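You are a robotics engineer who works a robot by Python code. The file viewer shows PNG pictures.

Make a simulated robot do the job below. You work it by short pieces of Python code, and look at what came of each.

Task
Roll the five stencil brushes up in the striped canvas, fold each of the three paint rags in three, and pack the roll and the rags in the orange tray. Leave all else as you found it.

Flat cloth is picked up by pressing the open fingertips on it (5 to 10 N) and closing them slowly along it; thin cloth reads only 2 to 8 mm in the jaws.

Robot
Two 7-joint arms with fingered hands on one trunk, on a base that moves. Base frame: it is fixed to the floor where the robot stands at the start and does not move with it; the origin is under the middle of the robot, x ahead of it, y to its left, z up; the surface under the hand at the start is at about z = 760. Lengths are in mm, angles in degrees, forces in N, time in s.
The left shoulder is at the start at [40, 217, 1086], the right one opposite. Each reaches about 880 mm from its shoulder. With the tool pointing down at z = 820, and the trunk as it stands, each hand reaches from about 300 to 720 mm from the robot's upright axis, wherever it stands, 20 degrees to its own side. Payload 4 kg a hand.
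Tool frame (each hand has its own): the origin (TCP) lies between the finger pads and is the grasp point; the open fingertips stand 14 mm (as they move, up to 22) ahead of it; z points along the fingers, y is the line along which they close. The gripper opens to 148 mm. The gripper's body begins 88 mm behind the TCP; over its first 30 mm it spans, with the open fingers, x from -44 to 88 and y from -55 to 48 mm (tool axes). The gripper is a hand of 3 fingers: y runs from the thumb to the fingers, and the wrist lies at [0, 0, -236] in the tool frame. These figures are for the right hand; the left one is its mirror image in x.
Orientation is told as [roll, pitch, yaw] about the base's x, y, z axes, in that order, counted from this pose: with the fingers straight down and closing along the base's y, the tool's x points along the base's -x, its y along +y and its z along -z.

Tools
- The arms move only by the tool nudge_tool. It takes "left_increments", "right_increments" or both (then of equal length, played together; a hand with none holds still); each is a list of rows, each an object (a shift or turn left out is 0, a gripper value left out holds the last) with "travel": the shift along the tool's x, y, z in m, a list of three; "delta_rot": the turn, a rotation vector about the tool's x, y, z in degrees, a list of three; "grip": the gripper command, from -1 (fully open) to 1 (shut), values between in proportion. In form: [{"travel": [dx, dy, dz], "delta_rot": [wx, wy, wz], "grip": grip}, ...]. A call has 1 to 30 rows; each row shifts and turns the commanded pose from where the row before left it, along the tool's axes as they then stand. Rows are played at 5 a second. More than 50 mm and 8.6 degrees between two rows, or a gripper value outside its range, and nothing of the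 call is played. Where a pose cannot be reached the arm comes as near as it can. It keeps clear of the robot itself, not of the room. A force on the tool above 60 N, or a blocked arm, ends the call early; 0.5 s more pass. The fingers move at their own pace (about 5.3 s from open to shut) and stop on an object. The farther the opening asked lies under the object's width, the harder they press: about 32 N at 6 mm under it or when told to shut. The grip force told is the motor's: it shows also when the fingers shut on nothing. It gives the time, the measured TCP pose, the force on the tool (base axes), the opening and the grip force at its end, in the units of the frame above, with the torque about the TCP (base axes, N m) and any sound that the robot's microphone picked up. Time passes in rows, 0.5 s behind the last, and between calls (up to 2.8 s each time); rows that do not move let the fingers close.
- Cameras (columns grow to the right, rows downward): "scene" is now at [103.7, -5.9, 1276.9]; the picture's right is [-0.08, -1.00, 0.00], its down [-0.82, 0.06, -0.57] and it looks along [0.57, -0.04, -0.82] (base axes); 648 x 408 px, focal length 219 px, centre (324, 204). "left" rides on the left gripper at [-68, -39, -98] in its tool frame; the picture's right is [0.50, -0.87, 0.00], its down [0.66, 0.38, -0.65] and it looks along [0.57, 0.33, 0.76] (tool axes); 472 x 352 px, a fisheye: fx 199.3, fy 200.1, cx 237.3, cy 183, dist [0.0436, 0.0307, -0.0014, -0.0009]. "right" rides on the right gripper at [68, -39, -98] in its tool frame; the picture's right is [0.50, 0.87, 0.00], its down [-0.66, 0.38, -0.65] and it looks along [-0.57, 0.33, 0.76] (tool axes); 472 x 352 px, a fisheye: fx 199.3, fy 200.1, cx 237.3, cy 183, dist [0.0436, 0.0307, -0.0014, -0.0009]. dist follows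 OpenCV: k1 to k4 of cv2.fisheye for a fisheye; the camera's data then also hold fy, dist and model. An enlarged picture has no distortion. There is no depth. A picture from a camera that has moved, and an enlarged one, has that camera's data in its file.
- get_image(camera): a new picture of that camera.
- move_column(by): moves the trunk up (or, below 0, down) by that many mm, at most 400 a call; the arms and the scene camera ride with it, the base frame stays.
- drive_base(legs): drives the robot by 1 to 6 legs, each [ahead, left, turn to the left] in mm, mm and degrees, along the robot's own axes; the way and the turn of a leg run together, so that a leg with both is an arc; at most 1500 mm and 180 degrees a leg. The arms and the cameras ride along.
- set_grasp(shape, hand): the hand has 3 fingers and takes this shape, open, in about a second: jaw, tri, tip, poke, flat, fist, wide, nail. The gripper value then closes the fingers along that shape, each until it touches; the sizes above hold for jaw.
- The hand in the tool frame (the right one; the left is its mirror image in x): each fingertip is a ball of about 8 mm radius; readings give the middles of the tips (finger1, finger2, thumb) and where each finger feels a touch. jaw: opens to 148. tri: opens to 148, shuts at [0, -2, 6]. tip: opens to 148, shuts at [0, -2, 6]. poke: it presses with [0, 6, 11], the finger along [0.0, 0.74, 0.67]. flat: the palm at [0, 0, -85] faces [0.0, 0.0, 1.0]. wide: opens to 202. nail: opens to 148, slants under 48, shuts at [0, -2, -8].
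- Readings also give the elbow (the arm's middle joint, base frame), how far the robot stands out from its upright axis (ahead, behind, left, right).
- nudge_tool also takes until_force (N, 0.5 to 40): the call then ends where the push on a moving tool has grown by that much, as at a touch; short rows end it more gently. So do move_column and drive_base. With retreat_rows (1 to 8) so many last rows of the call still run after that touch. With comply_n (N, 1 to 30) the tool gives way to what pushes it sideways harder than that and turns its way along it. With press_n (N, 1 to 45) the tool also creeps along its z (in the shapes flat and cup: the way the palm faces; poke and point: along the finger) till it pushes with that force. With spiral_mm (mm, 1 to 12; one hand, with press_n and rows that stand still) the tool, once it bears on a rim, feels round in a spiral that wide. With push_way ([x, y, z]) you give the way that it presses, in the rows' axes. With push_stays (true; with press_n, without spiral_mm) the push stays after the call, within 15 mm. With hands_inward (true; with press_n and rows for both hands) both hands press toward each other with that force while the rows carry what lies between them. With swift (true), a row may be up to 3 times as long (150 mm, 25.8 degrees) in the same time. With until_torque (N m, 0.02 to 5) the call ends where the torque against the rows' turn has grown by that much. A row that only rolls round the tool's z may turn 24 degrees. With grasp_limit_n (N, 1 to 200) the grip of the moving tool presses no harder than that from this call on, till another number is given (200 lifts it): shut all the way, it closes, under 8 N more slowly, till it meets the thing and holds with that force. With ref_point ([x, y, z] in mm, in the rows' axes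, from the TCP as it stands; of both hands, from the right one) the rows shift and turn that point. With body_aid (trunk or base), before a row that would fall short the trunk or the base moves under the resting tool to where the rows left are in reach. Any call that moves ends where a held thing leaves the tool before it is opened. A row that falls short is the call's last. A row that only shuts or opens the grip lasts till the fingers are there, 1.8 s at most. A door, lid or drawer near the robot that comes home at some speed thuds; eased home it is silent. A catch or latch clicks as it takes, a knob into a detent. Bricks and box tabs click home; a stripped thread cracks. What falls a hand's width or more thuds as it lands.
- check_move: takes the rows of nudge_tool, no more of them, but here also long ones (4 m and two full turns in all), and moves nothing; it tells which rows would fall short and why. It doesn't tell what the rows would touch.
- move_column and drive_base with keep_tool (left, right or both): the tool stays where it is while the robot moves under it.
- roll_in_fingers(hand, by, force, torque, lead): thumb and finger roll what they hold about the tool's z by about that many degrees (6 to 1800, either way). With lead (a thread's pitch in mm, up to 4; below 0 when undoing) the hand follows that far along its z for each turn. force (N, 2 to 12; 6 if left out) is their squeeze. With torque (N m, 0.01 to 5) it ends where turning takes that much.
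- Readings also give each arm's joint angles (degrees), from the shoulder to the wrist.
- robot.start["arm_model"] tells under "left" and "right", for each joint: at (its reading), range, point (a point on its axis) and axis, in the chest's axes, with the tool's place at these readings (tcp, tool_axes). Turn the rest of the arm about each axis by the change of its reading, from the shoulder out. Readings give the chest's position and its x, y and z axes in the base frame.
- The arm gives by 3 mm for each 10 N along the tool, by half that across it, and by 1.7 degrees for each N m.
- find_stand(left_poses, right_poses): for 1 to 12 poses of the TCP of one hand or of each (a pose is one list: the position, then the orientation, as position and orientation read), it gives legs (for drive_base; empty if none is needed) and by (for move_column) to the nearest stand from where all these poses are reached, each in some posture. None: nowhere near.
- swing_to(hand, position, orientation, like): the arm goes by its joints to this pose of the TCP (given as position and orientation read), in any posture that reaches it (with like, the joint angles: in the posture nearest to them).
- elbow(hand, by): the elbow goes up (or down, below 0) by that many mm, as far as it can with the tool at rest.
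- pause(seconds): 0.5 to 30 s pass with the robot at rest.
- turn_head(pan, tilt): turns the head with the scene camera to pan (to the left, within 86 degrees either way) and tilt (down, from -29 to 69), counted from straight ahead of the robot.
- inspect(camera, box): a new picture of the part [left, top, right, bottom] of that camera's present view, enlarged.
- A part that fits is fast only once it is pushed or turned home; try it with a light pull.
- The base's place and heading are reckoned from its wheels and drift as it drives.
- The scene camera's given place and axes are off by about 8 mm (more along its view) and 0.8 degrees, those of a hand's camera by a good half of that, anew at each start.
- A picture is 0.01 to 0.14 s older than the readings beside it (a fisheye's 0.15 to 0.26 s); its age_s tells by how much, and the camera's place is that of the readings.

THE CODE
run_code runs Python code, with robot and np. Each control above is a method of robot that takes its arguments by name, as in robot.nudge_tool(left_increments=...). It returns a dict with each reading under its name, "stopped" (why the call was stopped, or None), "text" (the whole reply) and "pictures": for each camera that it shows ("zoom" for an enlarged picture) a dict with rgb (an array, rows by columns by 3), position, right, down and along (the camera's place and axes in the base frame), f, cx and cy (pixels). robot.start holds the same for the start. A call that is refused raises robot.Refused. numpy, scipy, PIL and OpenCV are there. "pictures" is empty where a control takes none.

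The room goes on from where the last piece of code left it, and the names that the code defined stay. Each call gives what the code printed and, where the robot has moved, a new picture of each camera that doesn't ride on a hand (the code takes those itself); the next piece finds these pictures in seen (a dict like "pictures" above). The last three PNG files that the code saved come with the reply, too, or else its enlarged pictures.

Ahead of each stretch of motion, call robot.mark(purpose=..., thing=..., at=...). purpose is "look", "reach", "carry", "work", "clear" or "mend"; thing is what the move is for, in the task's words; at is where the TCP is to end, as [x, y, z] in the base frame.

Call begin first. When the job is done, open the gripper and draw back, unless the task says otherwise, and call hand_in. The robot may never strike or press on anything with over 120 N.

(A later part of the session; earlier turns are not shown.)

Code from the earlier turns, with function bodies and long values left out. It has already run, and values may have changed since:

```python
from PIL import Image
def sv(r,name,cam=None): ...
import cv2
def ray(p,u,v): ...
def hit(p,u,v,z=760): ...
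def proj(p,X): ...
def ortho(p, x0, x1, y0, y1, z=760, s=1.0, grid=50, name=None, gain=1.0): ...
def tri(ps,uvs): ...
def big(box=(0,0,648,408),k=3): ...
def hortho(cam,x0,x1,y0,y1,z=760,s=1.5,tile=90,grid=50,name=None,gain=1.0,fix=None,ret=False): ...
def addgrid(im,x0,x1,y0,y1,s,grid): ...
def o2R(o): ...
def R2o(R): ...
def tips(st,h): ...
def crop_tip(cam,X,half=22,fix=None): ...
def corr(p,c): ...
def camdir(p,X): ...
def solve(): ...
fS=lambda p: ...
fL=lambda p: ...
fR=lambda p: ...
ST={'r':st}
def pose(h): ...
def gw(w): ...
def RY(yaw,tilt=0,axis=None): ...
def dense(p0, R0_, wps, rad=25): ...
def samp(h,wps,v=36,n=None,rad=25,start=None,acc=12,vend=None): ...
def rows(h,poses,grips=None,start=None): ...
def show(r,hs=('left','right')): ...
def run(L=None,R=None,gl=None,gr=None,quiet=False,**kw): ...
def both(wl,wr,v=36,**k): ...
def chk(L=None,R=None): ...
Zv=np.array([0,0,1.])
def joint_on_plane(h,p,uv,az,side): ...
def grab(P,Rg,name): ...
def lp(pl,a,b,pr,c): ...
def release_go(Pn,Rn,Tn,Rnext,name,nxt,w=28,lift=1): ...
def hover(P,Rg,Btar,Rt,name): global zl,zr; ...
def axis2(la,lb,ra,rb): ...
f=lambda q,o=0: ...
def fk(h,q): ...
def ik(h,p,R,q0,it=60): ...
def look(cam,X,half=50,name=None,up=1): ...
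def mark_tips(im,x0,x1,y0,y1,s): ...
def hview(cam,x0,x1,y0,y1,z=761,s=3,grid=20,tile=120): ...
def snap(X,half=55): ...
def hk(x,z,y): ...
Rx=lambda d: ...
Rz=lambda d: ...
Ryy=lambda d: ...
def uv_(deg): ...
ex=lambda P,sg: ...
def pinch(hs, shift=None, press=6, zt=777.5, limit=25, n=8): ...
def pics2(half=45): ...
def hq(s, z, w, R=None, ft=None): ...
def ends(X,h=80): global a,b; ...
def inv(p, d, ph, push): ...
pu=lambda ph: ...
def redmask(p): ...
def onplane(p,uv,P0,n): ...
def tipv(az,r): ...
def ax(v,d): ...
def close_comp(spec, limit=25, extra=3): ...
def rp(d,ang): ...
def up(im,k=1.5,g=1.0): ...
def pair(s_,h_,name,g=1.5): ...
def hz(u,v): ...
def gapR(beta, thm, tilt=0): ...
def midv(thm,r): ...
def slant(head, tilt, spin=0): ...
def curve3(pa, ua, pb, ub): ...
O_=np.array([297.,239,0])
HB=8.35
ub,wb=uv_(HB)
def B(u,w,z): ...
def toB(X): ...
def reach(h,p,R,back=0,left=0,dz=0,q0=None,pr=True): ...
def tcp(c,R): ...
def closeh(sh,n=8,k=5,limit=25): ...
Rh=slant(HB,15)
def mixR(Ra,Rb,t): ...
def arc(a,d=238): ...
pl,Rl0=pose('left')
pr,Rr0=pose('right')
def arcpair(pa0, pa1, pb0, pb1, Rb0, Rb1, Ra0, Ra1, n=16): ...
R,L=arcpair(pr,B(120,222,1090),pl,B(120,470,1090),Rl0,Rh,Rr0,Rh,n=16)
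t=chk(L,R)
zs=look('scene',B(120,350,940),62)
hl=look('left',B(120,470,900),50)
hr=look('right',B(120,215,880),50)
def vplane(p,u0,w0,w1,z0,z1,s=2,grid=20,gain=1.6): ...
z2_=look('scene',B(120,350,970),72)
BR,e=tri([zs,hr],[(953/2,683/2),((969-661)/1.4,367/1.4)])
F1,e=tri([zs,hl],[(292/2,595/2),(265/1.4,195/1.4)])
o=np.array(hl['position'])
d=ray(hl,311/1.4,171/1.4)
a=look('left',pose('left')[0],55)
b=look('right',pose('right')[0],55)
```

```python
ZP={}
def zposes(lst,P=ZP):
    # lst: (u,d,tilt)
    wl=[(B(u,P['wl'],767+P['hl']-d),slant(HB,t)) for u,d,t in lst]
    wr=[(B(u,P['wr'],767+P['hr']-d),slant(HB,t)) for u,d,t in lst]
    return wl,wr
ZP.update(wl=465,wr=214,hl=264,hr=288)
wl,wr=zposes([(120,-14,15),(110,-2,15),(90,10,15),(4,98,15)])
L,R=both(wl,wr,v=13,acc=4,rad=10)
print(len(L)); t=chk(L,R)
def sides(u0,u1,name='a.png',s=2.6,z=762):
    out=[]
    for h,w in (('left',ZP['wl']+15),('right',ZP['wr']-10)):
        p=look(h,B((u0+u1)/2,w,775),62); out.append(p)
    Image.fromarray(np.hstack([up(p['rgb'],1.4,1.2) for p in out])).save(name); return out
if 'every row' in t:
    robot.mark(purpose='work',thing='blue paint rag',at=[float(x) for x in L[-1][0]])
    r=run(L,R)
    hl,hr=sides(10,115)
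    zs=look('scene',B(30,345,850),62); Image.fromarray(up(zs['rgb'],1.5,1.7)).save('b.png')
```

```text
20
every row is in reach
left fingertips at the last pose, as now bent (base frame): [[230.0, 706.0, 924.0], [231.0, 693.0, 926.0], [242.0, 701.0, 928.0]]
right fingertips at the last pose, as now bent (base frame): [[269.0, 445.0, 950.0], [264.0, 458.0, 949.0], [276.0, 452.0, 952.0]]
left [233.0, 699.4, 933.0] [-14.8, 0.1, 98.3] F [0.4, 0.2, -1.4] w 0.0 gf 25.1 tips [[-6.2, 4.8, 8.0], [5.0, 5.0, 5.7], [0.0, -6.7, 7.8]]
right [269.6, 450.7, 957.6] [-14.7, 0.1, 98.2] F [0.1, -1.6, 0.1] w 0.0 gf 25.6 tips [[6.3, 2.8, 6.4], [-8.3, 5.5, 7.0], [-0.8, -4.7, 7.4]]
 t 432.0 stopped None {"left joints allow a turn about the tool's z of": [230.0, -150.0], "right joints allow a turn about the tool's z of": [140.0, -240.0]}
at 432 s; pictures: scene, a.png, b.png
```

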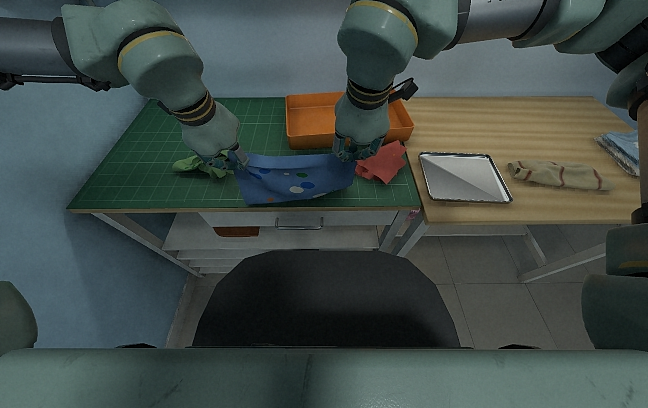

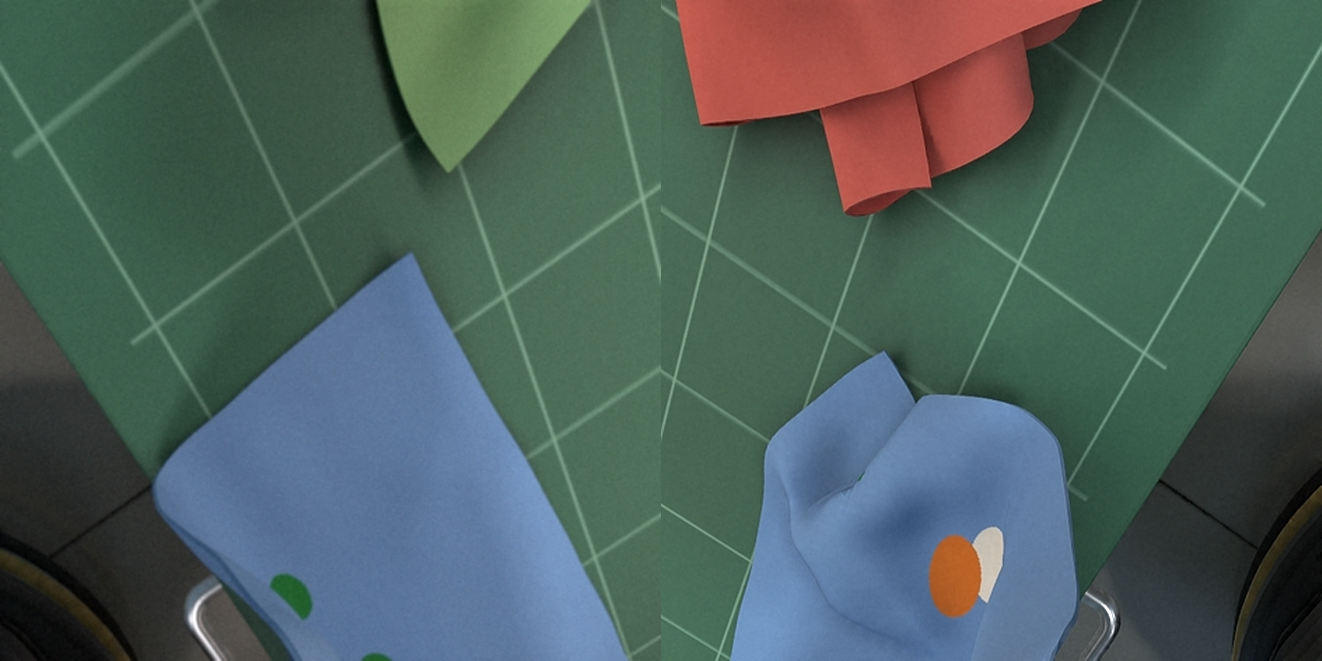

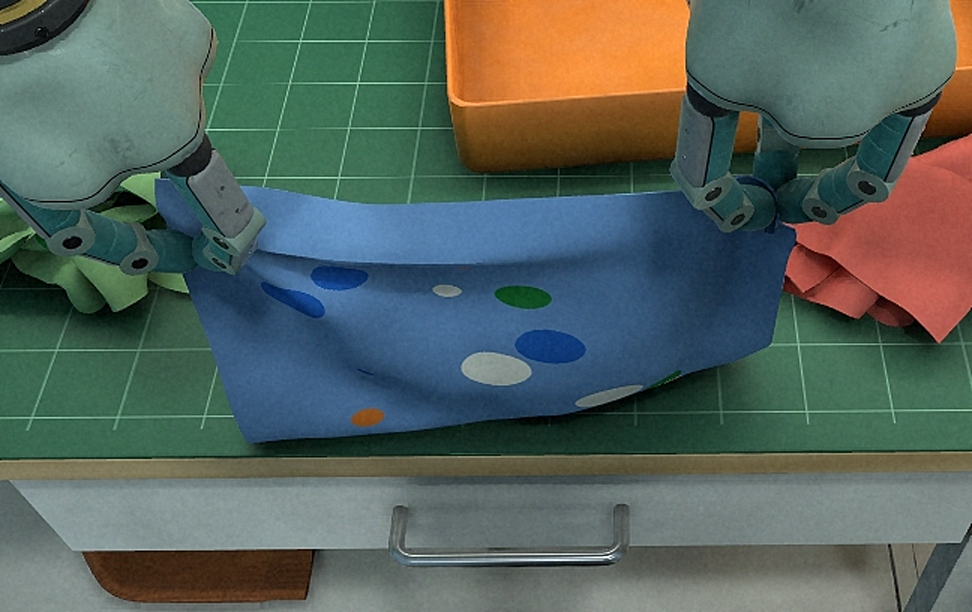

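```python
def bortho(p,u0,u1,w0,w1,z=762,s=3,grid=20,gain=1.3):
    H=int((u1-u0)*s);W=int((w1-w0)*s); vv,uu=np.mgrid[0:H,0:W]
    X=O_+(u1-vv/s)[...,None]*ub+(w1-uu/s)[...,None]*wb+z*Zv
    uv=proj(p,X.reshape(-1,3)).reshape(H,W,2).astype(np.float32)
    im=np.clip(cv2.remap(p['rgb'],uv[...,0],uv[...,1],cv2.INTER_CUBIC)*float(gain),0,255).astype(np.uint8); ov=im.copy()
    if not grid: return im
    zz=range(int(np.ceil(u0/grid))*grid,int(u1)+1,grid); ww=range(int(np.ceil(w0/grid))*grid,int(w1)+1,grid)
    for z in zz: v=int((u1-z)*s); cv2.line(ov,(0,v),(W,v),(255,255,255),1)
    for w in ww: u=int((w1-w)*s); cv2.line(ov,(u,0),(u,H),(255,255,255),1)
    im=cv2.addWeighted(ov,0.22,im,0.78,0)
    for z in zz: cv2.putText(im,str(z),(2,int((u1-z)*s)-2),0,0.4,(255,255,0),1)
    for w in ww: cv2.putText(im,str(w),(int((w1-w)*s)+2,12),0,0.4,(255,255,0),1)
    return im
a=look('left',B(70,400,765),100); b=look('right',B(70,270,765),100)
Image.fromarray(np.hstack([bortho(a,-20,160,340,520,s=3.6),bortho(b,-20,160,170,350,s=3.6)])).save('a.png')
c=look('right',B(80,235,775),36); Image.fromarray(up(c['rgb'],1.8,1.4)).save('b.png')
d=look('left',B(80,235,775),30); Image.fromarray(up(d['rgb'],1.8,1.4)).save('c.png')
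```

```text
at 432 s; pictures: a.png, b.png, c.png
```

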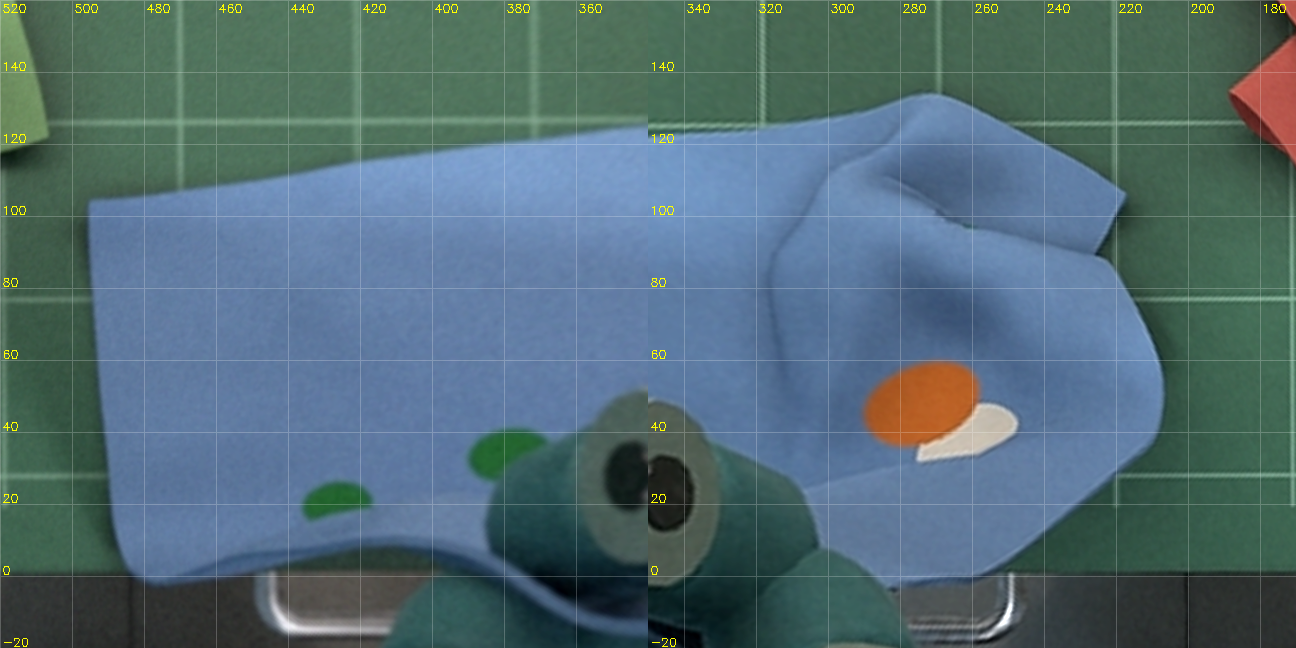

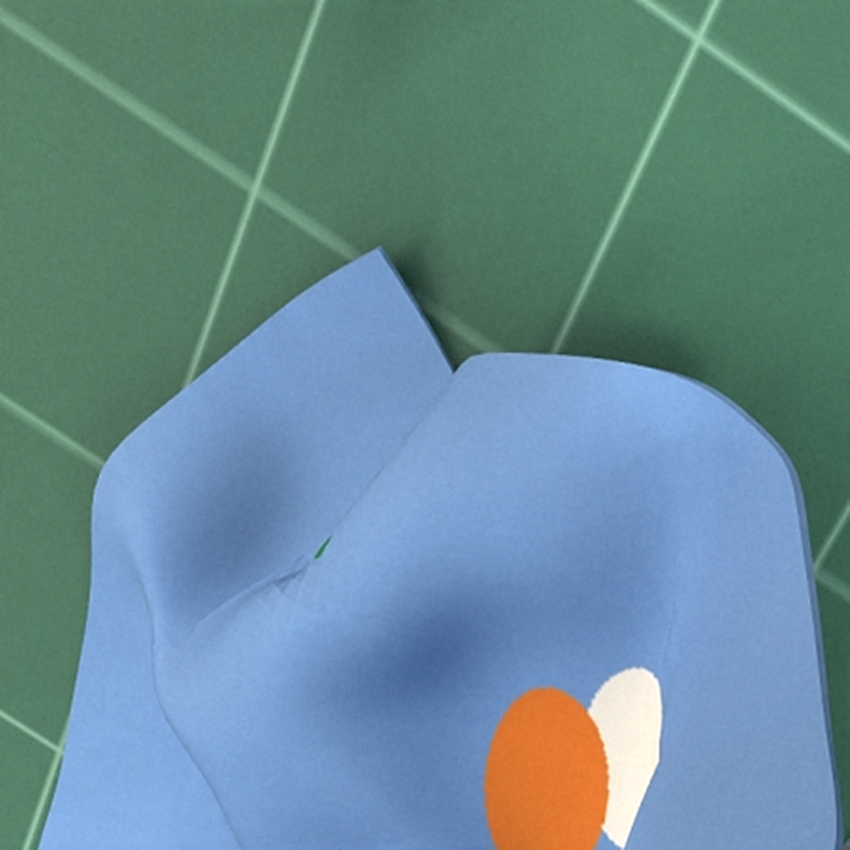

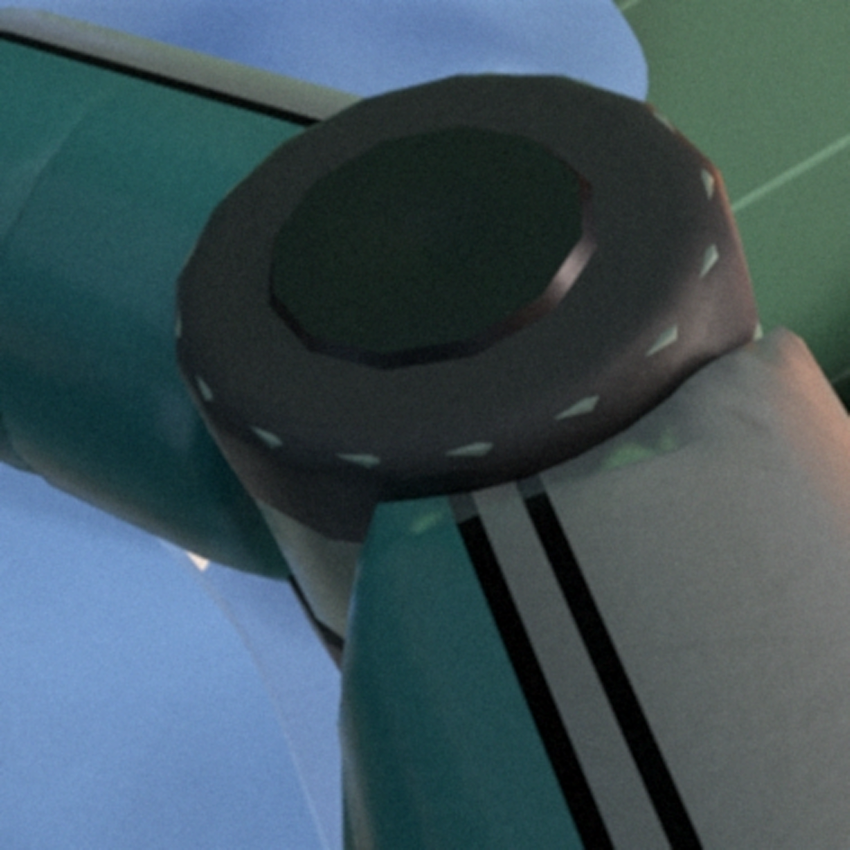

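```python
wl,wr=zposes([(70,25,15),(125,-16,17),(185,-16,22),(183,-3,22),(125,7,18),(68,18,15),(6,98,15)])
L,R=both(wl,wr,v=17,acc=5,rad=14)
print(len(L)); 
t=chk(L[:30],R[:30])
if 'every row' in t:
    robot.mark(purpose='mend',thing='blue paint rag',at=[float(x) for x in L[-1][0]])
    # split at the turning point so that the call boundary falls where the hands reverse anyway
    L1,R1=both(wl[:3],wr[:3],v=22,acc=7,rad=20); r=run(L1,R1,quiet=True)
    L2,R2=both(wl[3:],wr[3:],v=12,acc=4,rad=14); print(len(L2)); r=run(L2,R2)
    a=look('left',B(70,400,765),100); b=look('right',B(70,270,765),100)
    Image.fromarray(np.hstack([bortho(a,-20,160,340,520,s=3.6),bortho(b,-20,160,170,350,s=3.6)])).save('a.png')
```

```text
31
every row is in reach
left fingertips at the last pose, as now bent (base frame): [[233.0, 707.0, 926.0], [235.0, 694.0, 928.0], [245.0, 702.0, 930.0]]
right fingertips at the last pose, as now bent (base frame): [[273.0, 446.0, 951.0], [268.0, 459.0, 950.0], [279.0, 453.0, 953.0]]
23
left [235.5, 700.2, 932.7] [-15.0, 0.2, 98.5] F [0.3, 0.3, -1.2] w 0.0 gf 24.7 tips [[-7.0, 5.1, 7.2], [5.0, 5.0, 5.7], [0.0, -6.7, 7.8]]
right [271.4, 452.1, 956.7] [-15.1, -0.2, 98.0] F [0.1, -1.1, 0.3] w 0.0 gf 24.7 tips [[6.3, 2.8, 6.4], [-8.3, 5.5, 7.0], [-0.4, -5.0, 5.6]]
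 t 441.1 stopped None {"left joints allow a turn about the tool's z of": [230.0, -150.0], "right joints allow a turn about the tool's z of": [140.0, -240.0]}
at 441 s; pictures: scene, a.png
```

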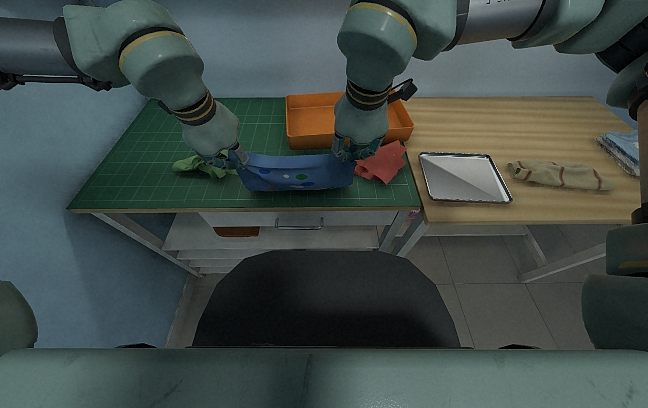

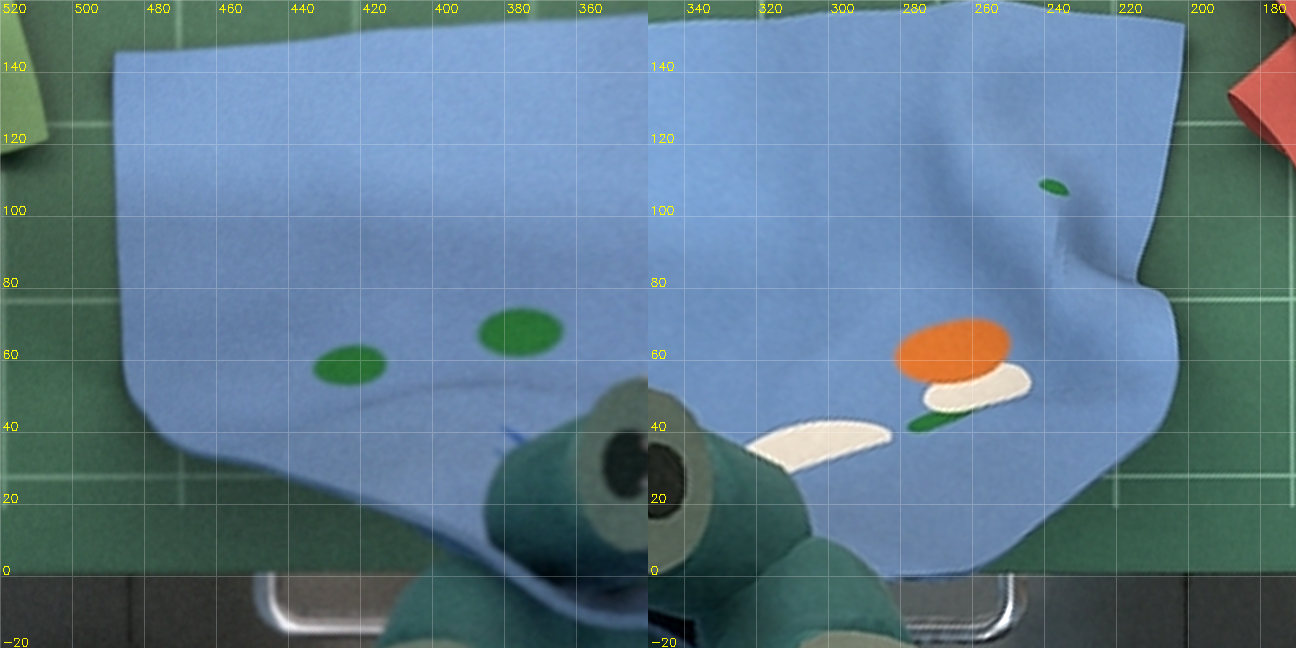

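```python
wl,wr=zposes([(-54,98,10)])
L,R=both(wl,wr,v=10,acc=4)
t=chk(L,R)
if 'every row' in t:
    robot.mark(purpose='work',thing='blue paint rag',at=[float(x) for x in L[-1][0]])
    r=run(L,R)
    a=look('left',B(50,400,765),100); b=look('right',B(50,270,765),100)
    Image.fromarray(np.hstack([bortho(a,-20,160,340,520,s=3.6),bortho(b,-20,160,170,350,s=3.6)])).save('a.png')
```

```text
every row is in reach
left fingertips at the last pose, as now bent (base frame): [[172.0, 698.0, 925.0], [173.0, 685.0, 925.0], [184.0, 693.0, 927.0]]
right fingertips at the last pose, as now bent (base frame): [[212.0, 436.0, 950.0], [207.0, 450.0, 949.0], [219.0, 444.0, 952.0]]
left [176.5, 691.7, 932.0] [-10.4, 0.0, 98.5] F [0.5, -0.4, -0.2] w 0.0 gf 24.6 tips [[-7.0, 5.1, 7.2], [5.0, 5.0, 5.7], [0.0, -6.7, 7.8]]
right [213.1, 442.8, 956.8] [-9.9, 0.3, 98.5] F [-0.2, -0.7, 0.6] w 0.0 gf 25.1 tips [[6.3, 2.8, 6.4], [-8.3, 5.5, 7.0], [-0.4, -5.0, 5.6]]
 t 443.4 stopped None {"left joints allow a turn about the tool's z of": [230.0, -150.0], "right joints allow a turn about the tool's z of": [140.0, -240.0]}
at 443 s; pictures: scene, a.png
```

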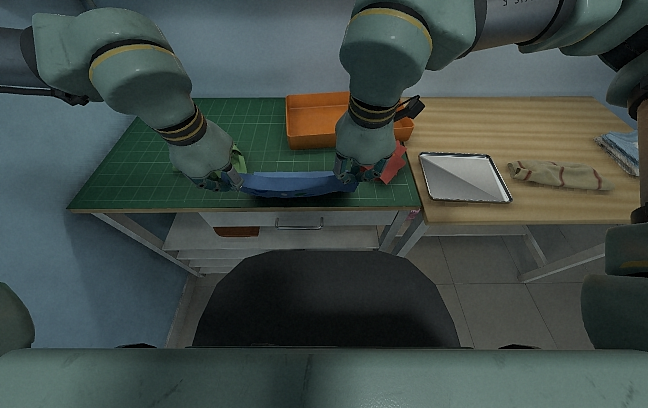

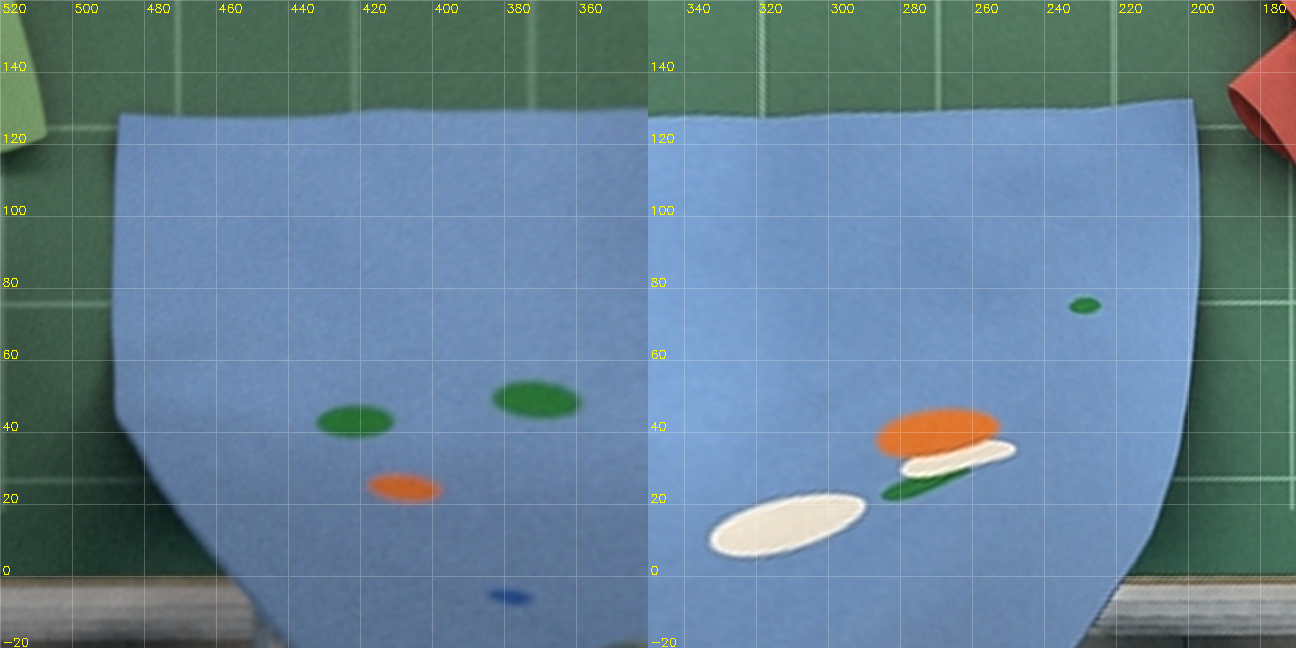

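```python
wl,wr=zposes([(-73,98,10)]); L1,R1=both(wl,wr,v=8,acc=4)
wl,wr=zposes([(5,98,12),(32,106,13),(108,190,15)]); 
n=len(samp('left',wl,v=14,acc=5,rad=14,start=L1[-1]))
L=L1+samp('left',wl,v=14,acc=5,rad=14,start=L1[-1],n=n); R=R1+samp('right',wr,v=14,acc=5,rad=14,start=R1[-1],n=n)
print(len(L)); t=chk(L,R)
def seeZ(u0=-20,u1=150):
    wc=(ZP['wl']+ZP['wr'])/2
    zs=look('scene',B((u0+u1)/2,wc,790),55)
    Image.fromarray(bortho(zs,u0,u1+60,wc-170,wc+170,z=766,s=3.4,gain=1.7)).save('a.png')
    a=look('left',B((u0+u1)/2,ZP['wl'],770),85); b=look('right',B((u0+u1)/2,ZP['wr'],770),85)
    Image.fromarray(np.hstack([up(a['rgb'],1.4,1.2),up(b['rgb'],1.4,1.2)])).save('b.png')
    Image.fromarray(np.hstack([bortho(a,u0,u1,ZP['wl']-90,ZP['wl']+60,s=4,z=765),bortho(b,u0,u1,ZP['wr']-60,ZP['wr']+90,s=4,z=765)])).save('c.png')
    return zs,a,b
if 'every row' in t:
    r=run(L,R); zs,hl,hr=seeZ()
```

```text
24
every row is in reach
left fingertips at the last pose, as now bent (base frame): [[332.0, 721.0, 833.0], [334.0, 707.0, 834.0], [344.0, 716.0, 836.0]]
right fingertips at the last pose, as now bent (base frame): [[372.0, 460.0, 858.0], [367.0, 474.0, 858.0], [379.0, 468.0, 861.0]]
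left [335.4, 714.1, 841.3] [-14.5, -0.1, 98.1] F [-0.9, 0.3, -1.4] w 0.0 gf 24.9 tips [[-6.9, 5.0, 7.8], [5.0, 5.0, 5.7], [0.0, -6.7, 7.8]]
right [372.2, 466.5, 865.2] [-15.0, -0.1, 98.5] F [-0.5, -1.5, 0.4] w 0.0 gf 24.8 tips [[6.3, 2.8, 6.4], [-8.3, 5.5, 7.0], [-0.4, -5.0, 5.6]]
 t 448.6 stopped None {"left joints allow a turn about the tool's z of": [220.0, -160.0], "right joints allow a turn about the tool's z of": [150.0, -230.0]}
at 449 s; pictures: scene, a.png, b.png, c.png
```

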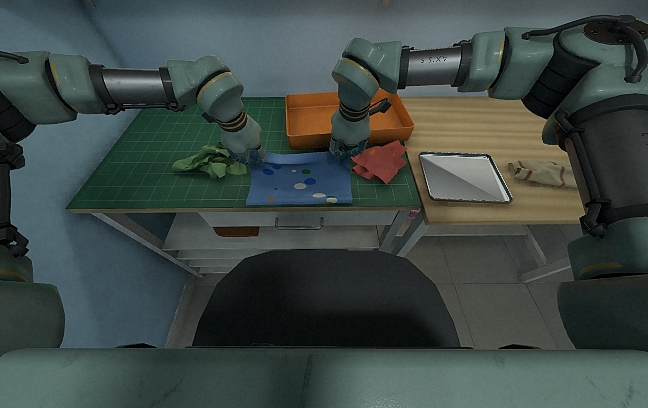

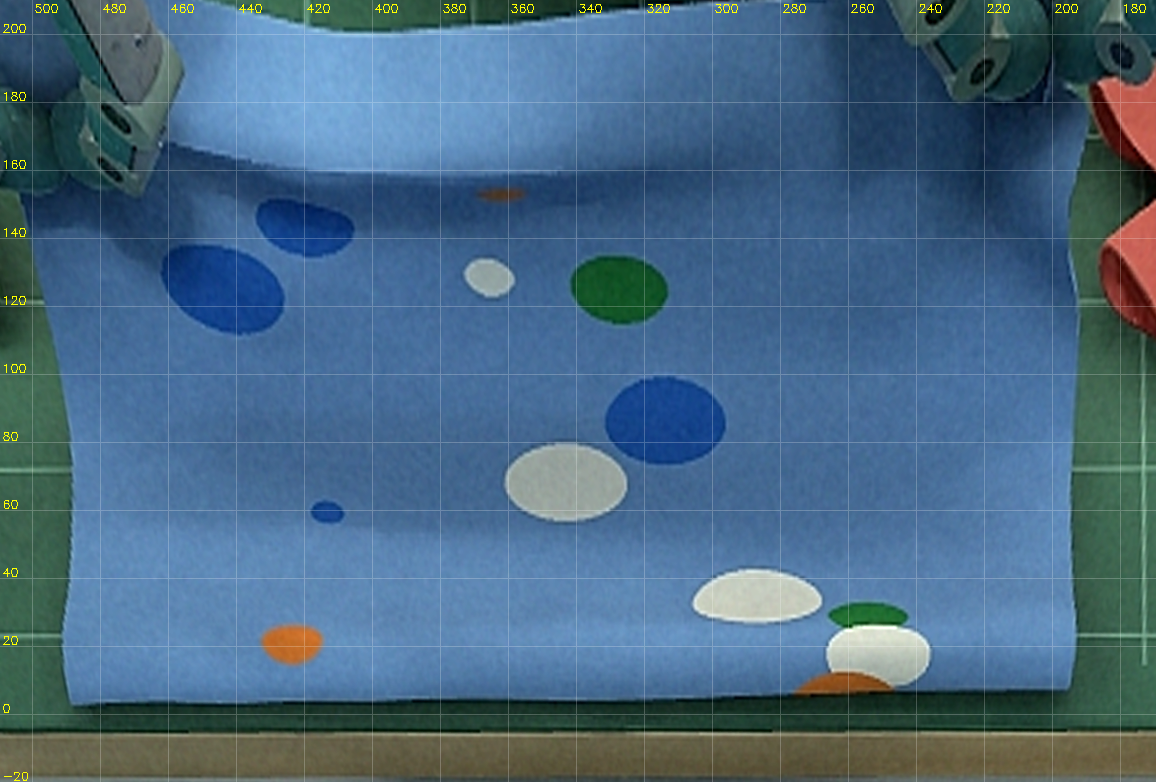

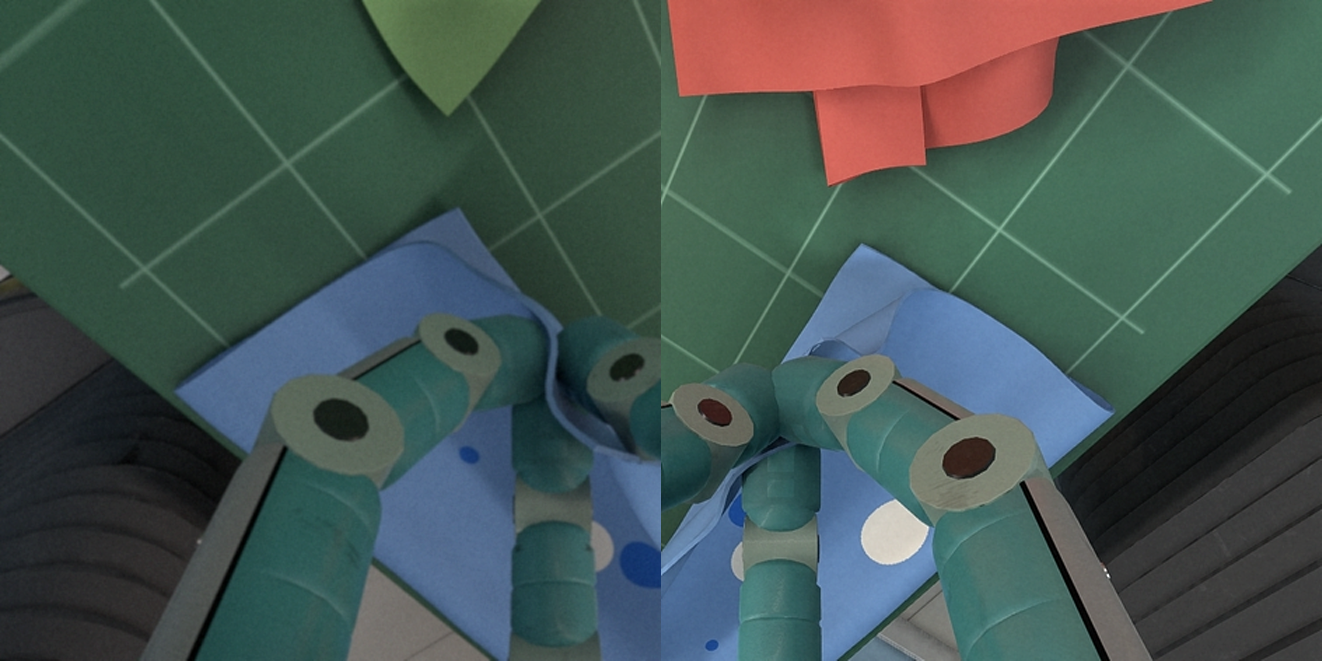

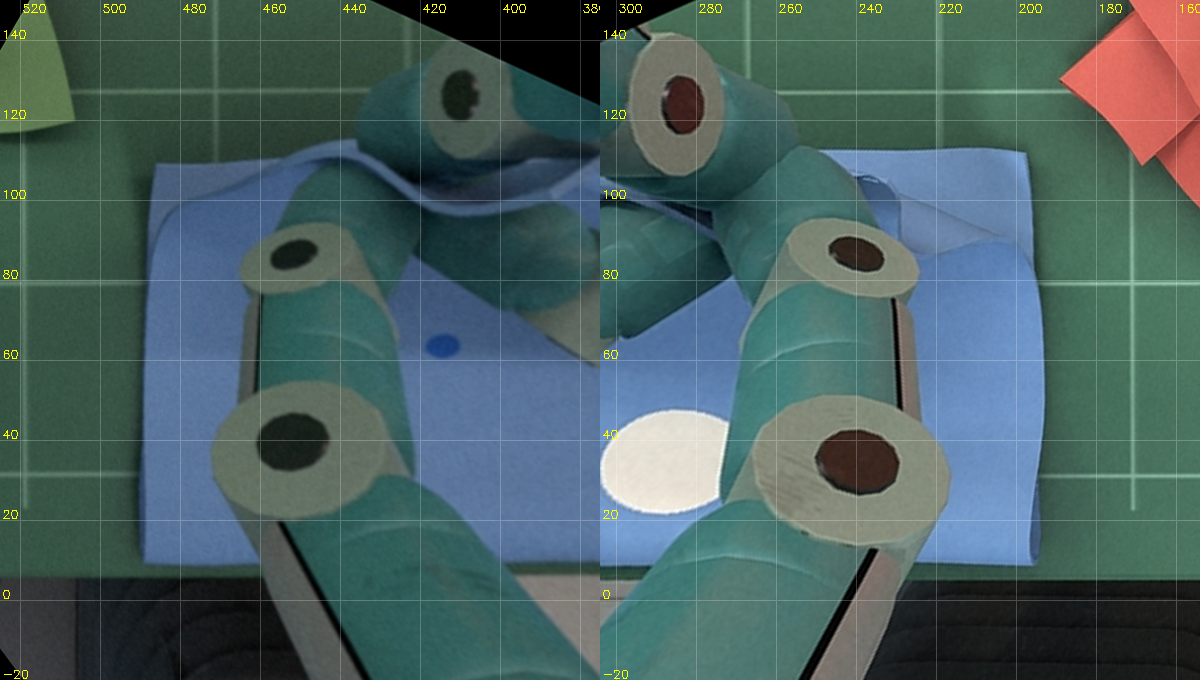

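```python
wl,wr=zposes([(134,192,15)]); L,R=both(wl,wr,v=8,acc=4)
r=run(L,R); zs,hl,hr=seeZ()
```

```text
left [363.1, 717.8, 838.8] [-15.3, 0.0, 98.2] F [-0.8, 0.1, -0.7] w 0.0 gf 25.2 tips [[-6.9, 5.0, 7.8], [5.0, 5.0, 5.7], [0.0, -6.7, 7.8]]
right [398.6, 470.4, 863.0] [-14.9, -0.1, 98.5] F [0.0, -1.0, 0.0] w 0.0 gf 24.8 tips [[6.3, 2.8, 6.4], [-8.3, 5.5, 7.0], [-0.4, -5.0, 5.6]]
 t 450.5 stopped None {"left joints allow a turn about the tool's z of": [220.0, -160.0], "right joints allow a turn about the tool's z of": [150.0, -220.0]}
at 451 s; pictures: scene, a.png, b.png, c.png
```

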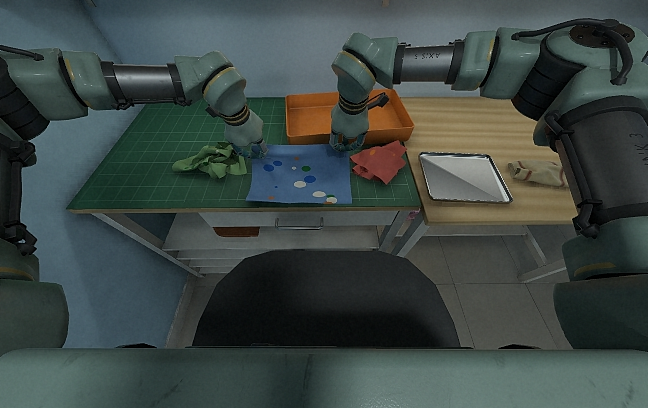

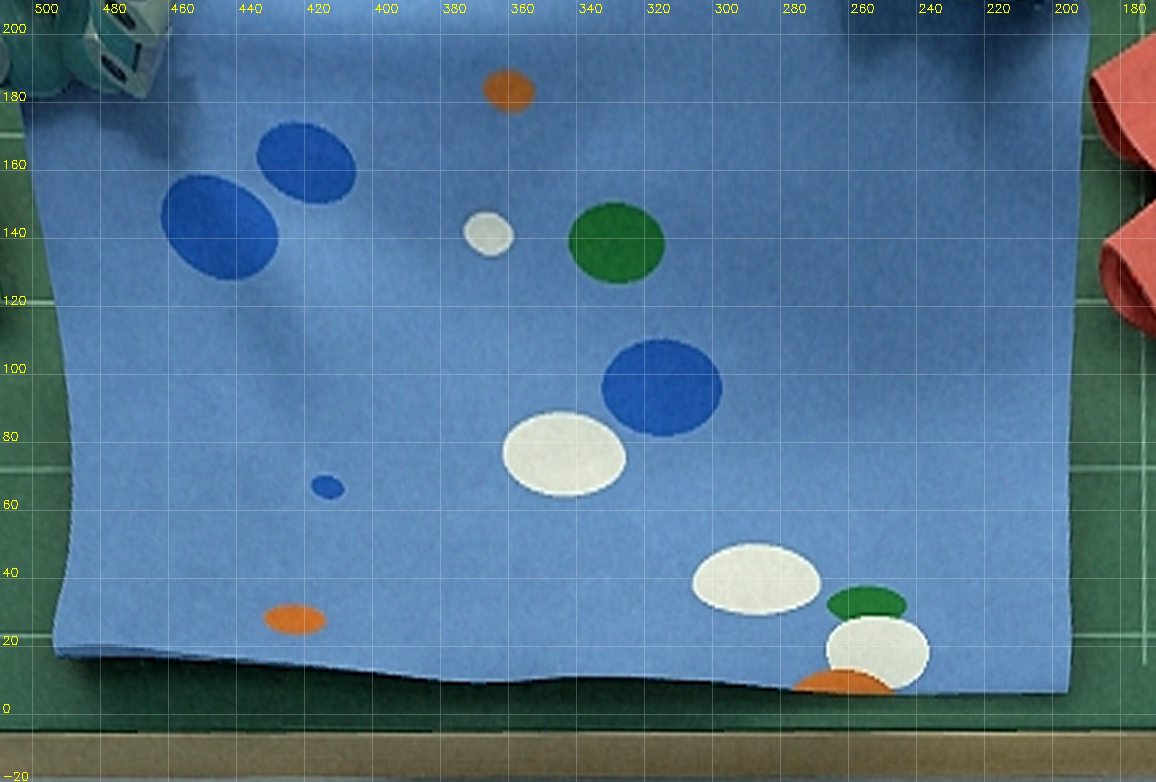

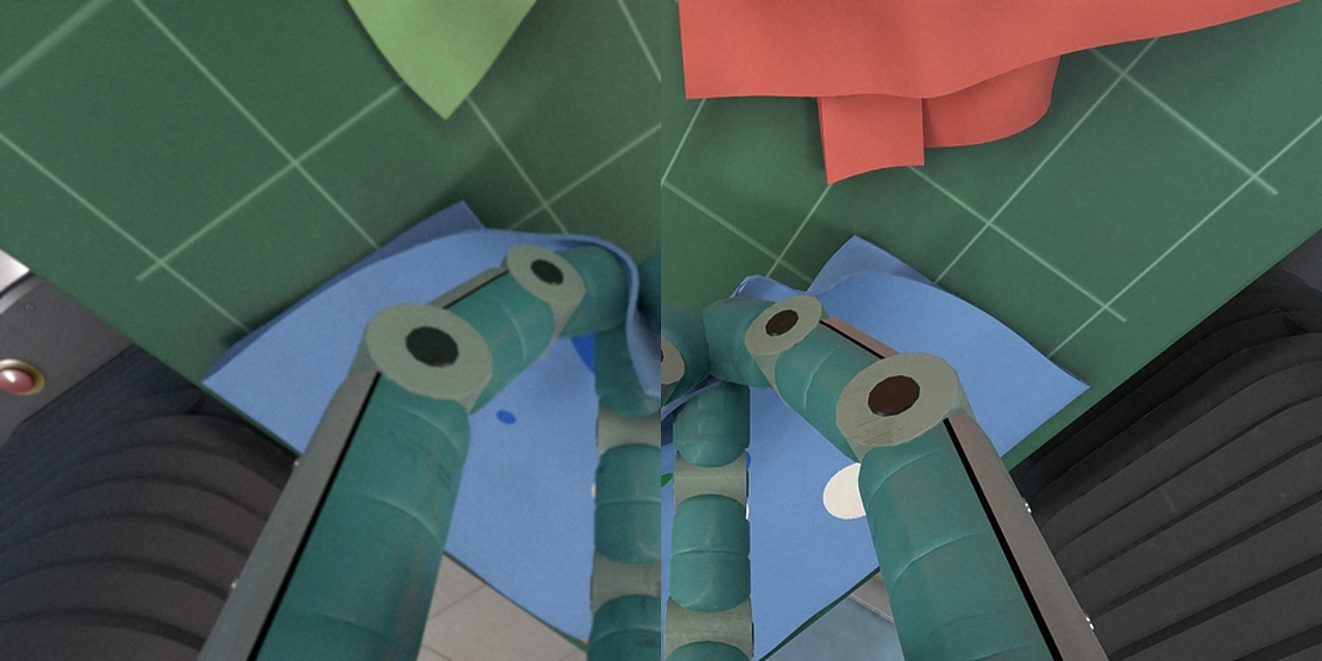

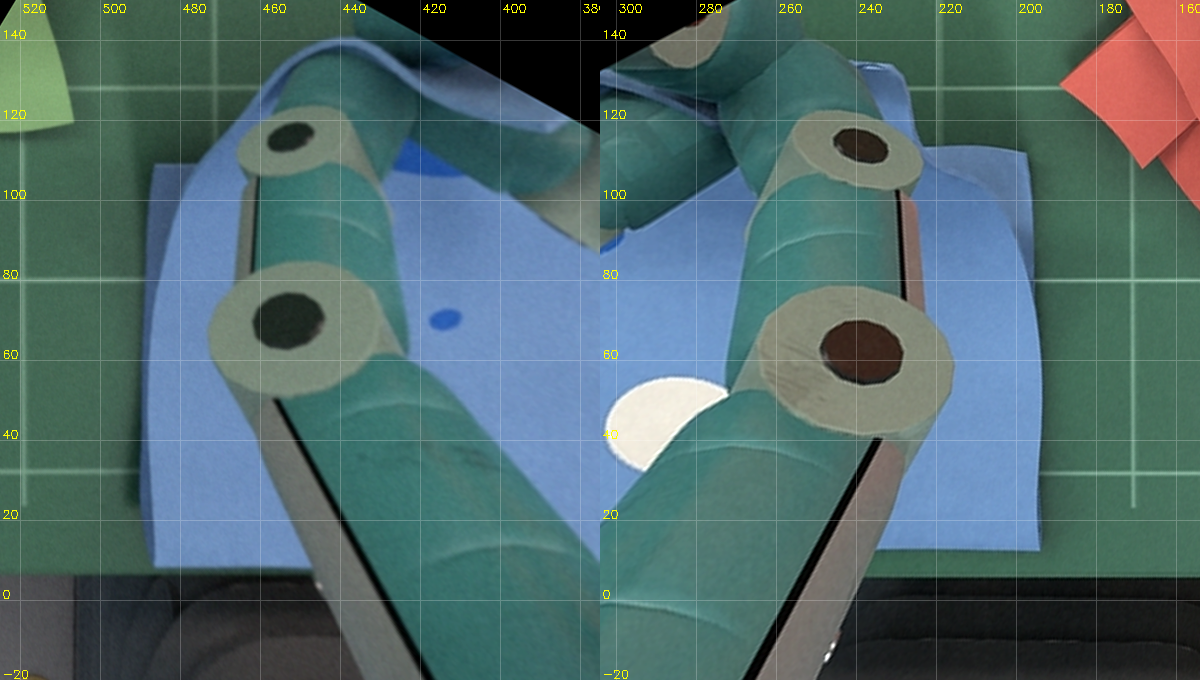

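```python
def TP(u,w,z,t,hd=None):
    R=slant(HB if hd is None else hd,t); return (B(u,w,z)-7*R[:,2],R)
wl=[TP(104,465,829,15),TP(80,465,823,18),TP(60,465,806,24),TP(49,465,781,28)]
wr=[TP(104,214,853,15),TP(70,214,844,18),TP(42,214,821,22),TP(25,214,782,26)]
L,R=both(wl,wr,v=9,acc=4,rad=12); print(len(L)); t=chk(L,R)
if 'every row' in t:
    r=run(L,R); zs,hl,hr=seeZ()
```

```text
19
every row is in reach
left fingertips at the last pose, as now bent (base frame): [[272.0, 713.0, 778.0], [274.0, 700.0, 780.0], [284.0, 708.0, 785.0]]
right fingertips at the last pose, as now bent (base frame): [[289.0, 449.0, 781.0], [285.0, 462.0, 780.0], [295.0, 455.0, 785.0]]
left [274.6, 706.1, 787.6] [-27.8, 0.1, 98.8] F [-0.9, 0.2, -1.2] w 0.0 gf 25.2 tips [[-7.3, 5.4, 7.6], [5.0, 5.0, 5.7], [0.0, -6.7, 7.8]]
right [288.5, 453.9, 788.2] [-26.2, 0.2, 98.0] F [0.3, -1.3, 1.6] w 0.0 gf 25.2 tips [[6.3, 2.8, 6.4], [-8.3, 5.5, 7.0], [-0.4, -5.0, 5.6]]
 t 455.1 stopped None {"left joints allow a turn about the tool's z of": [270.0, -120.0], "right joints allow a turn about the tool's z of": [100.0, -290.0]}
at 455 s; pictures: scene, a.png, b.png, c.png
```

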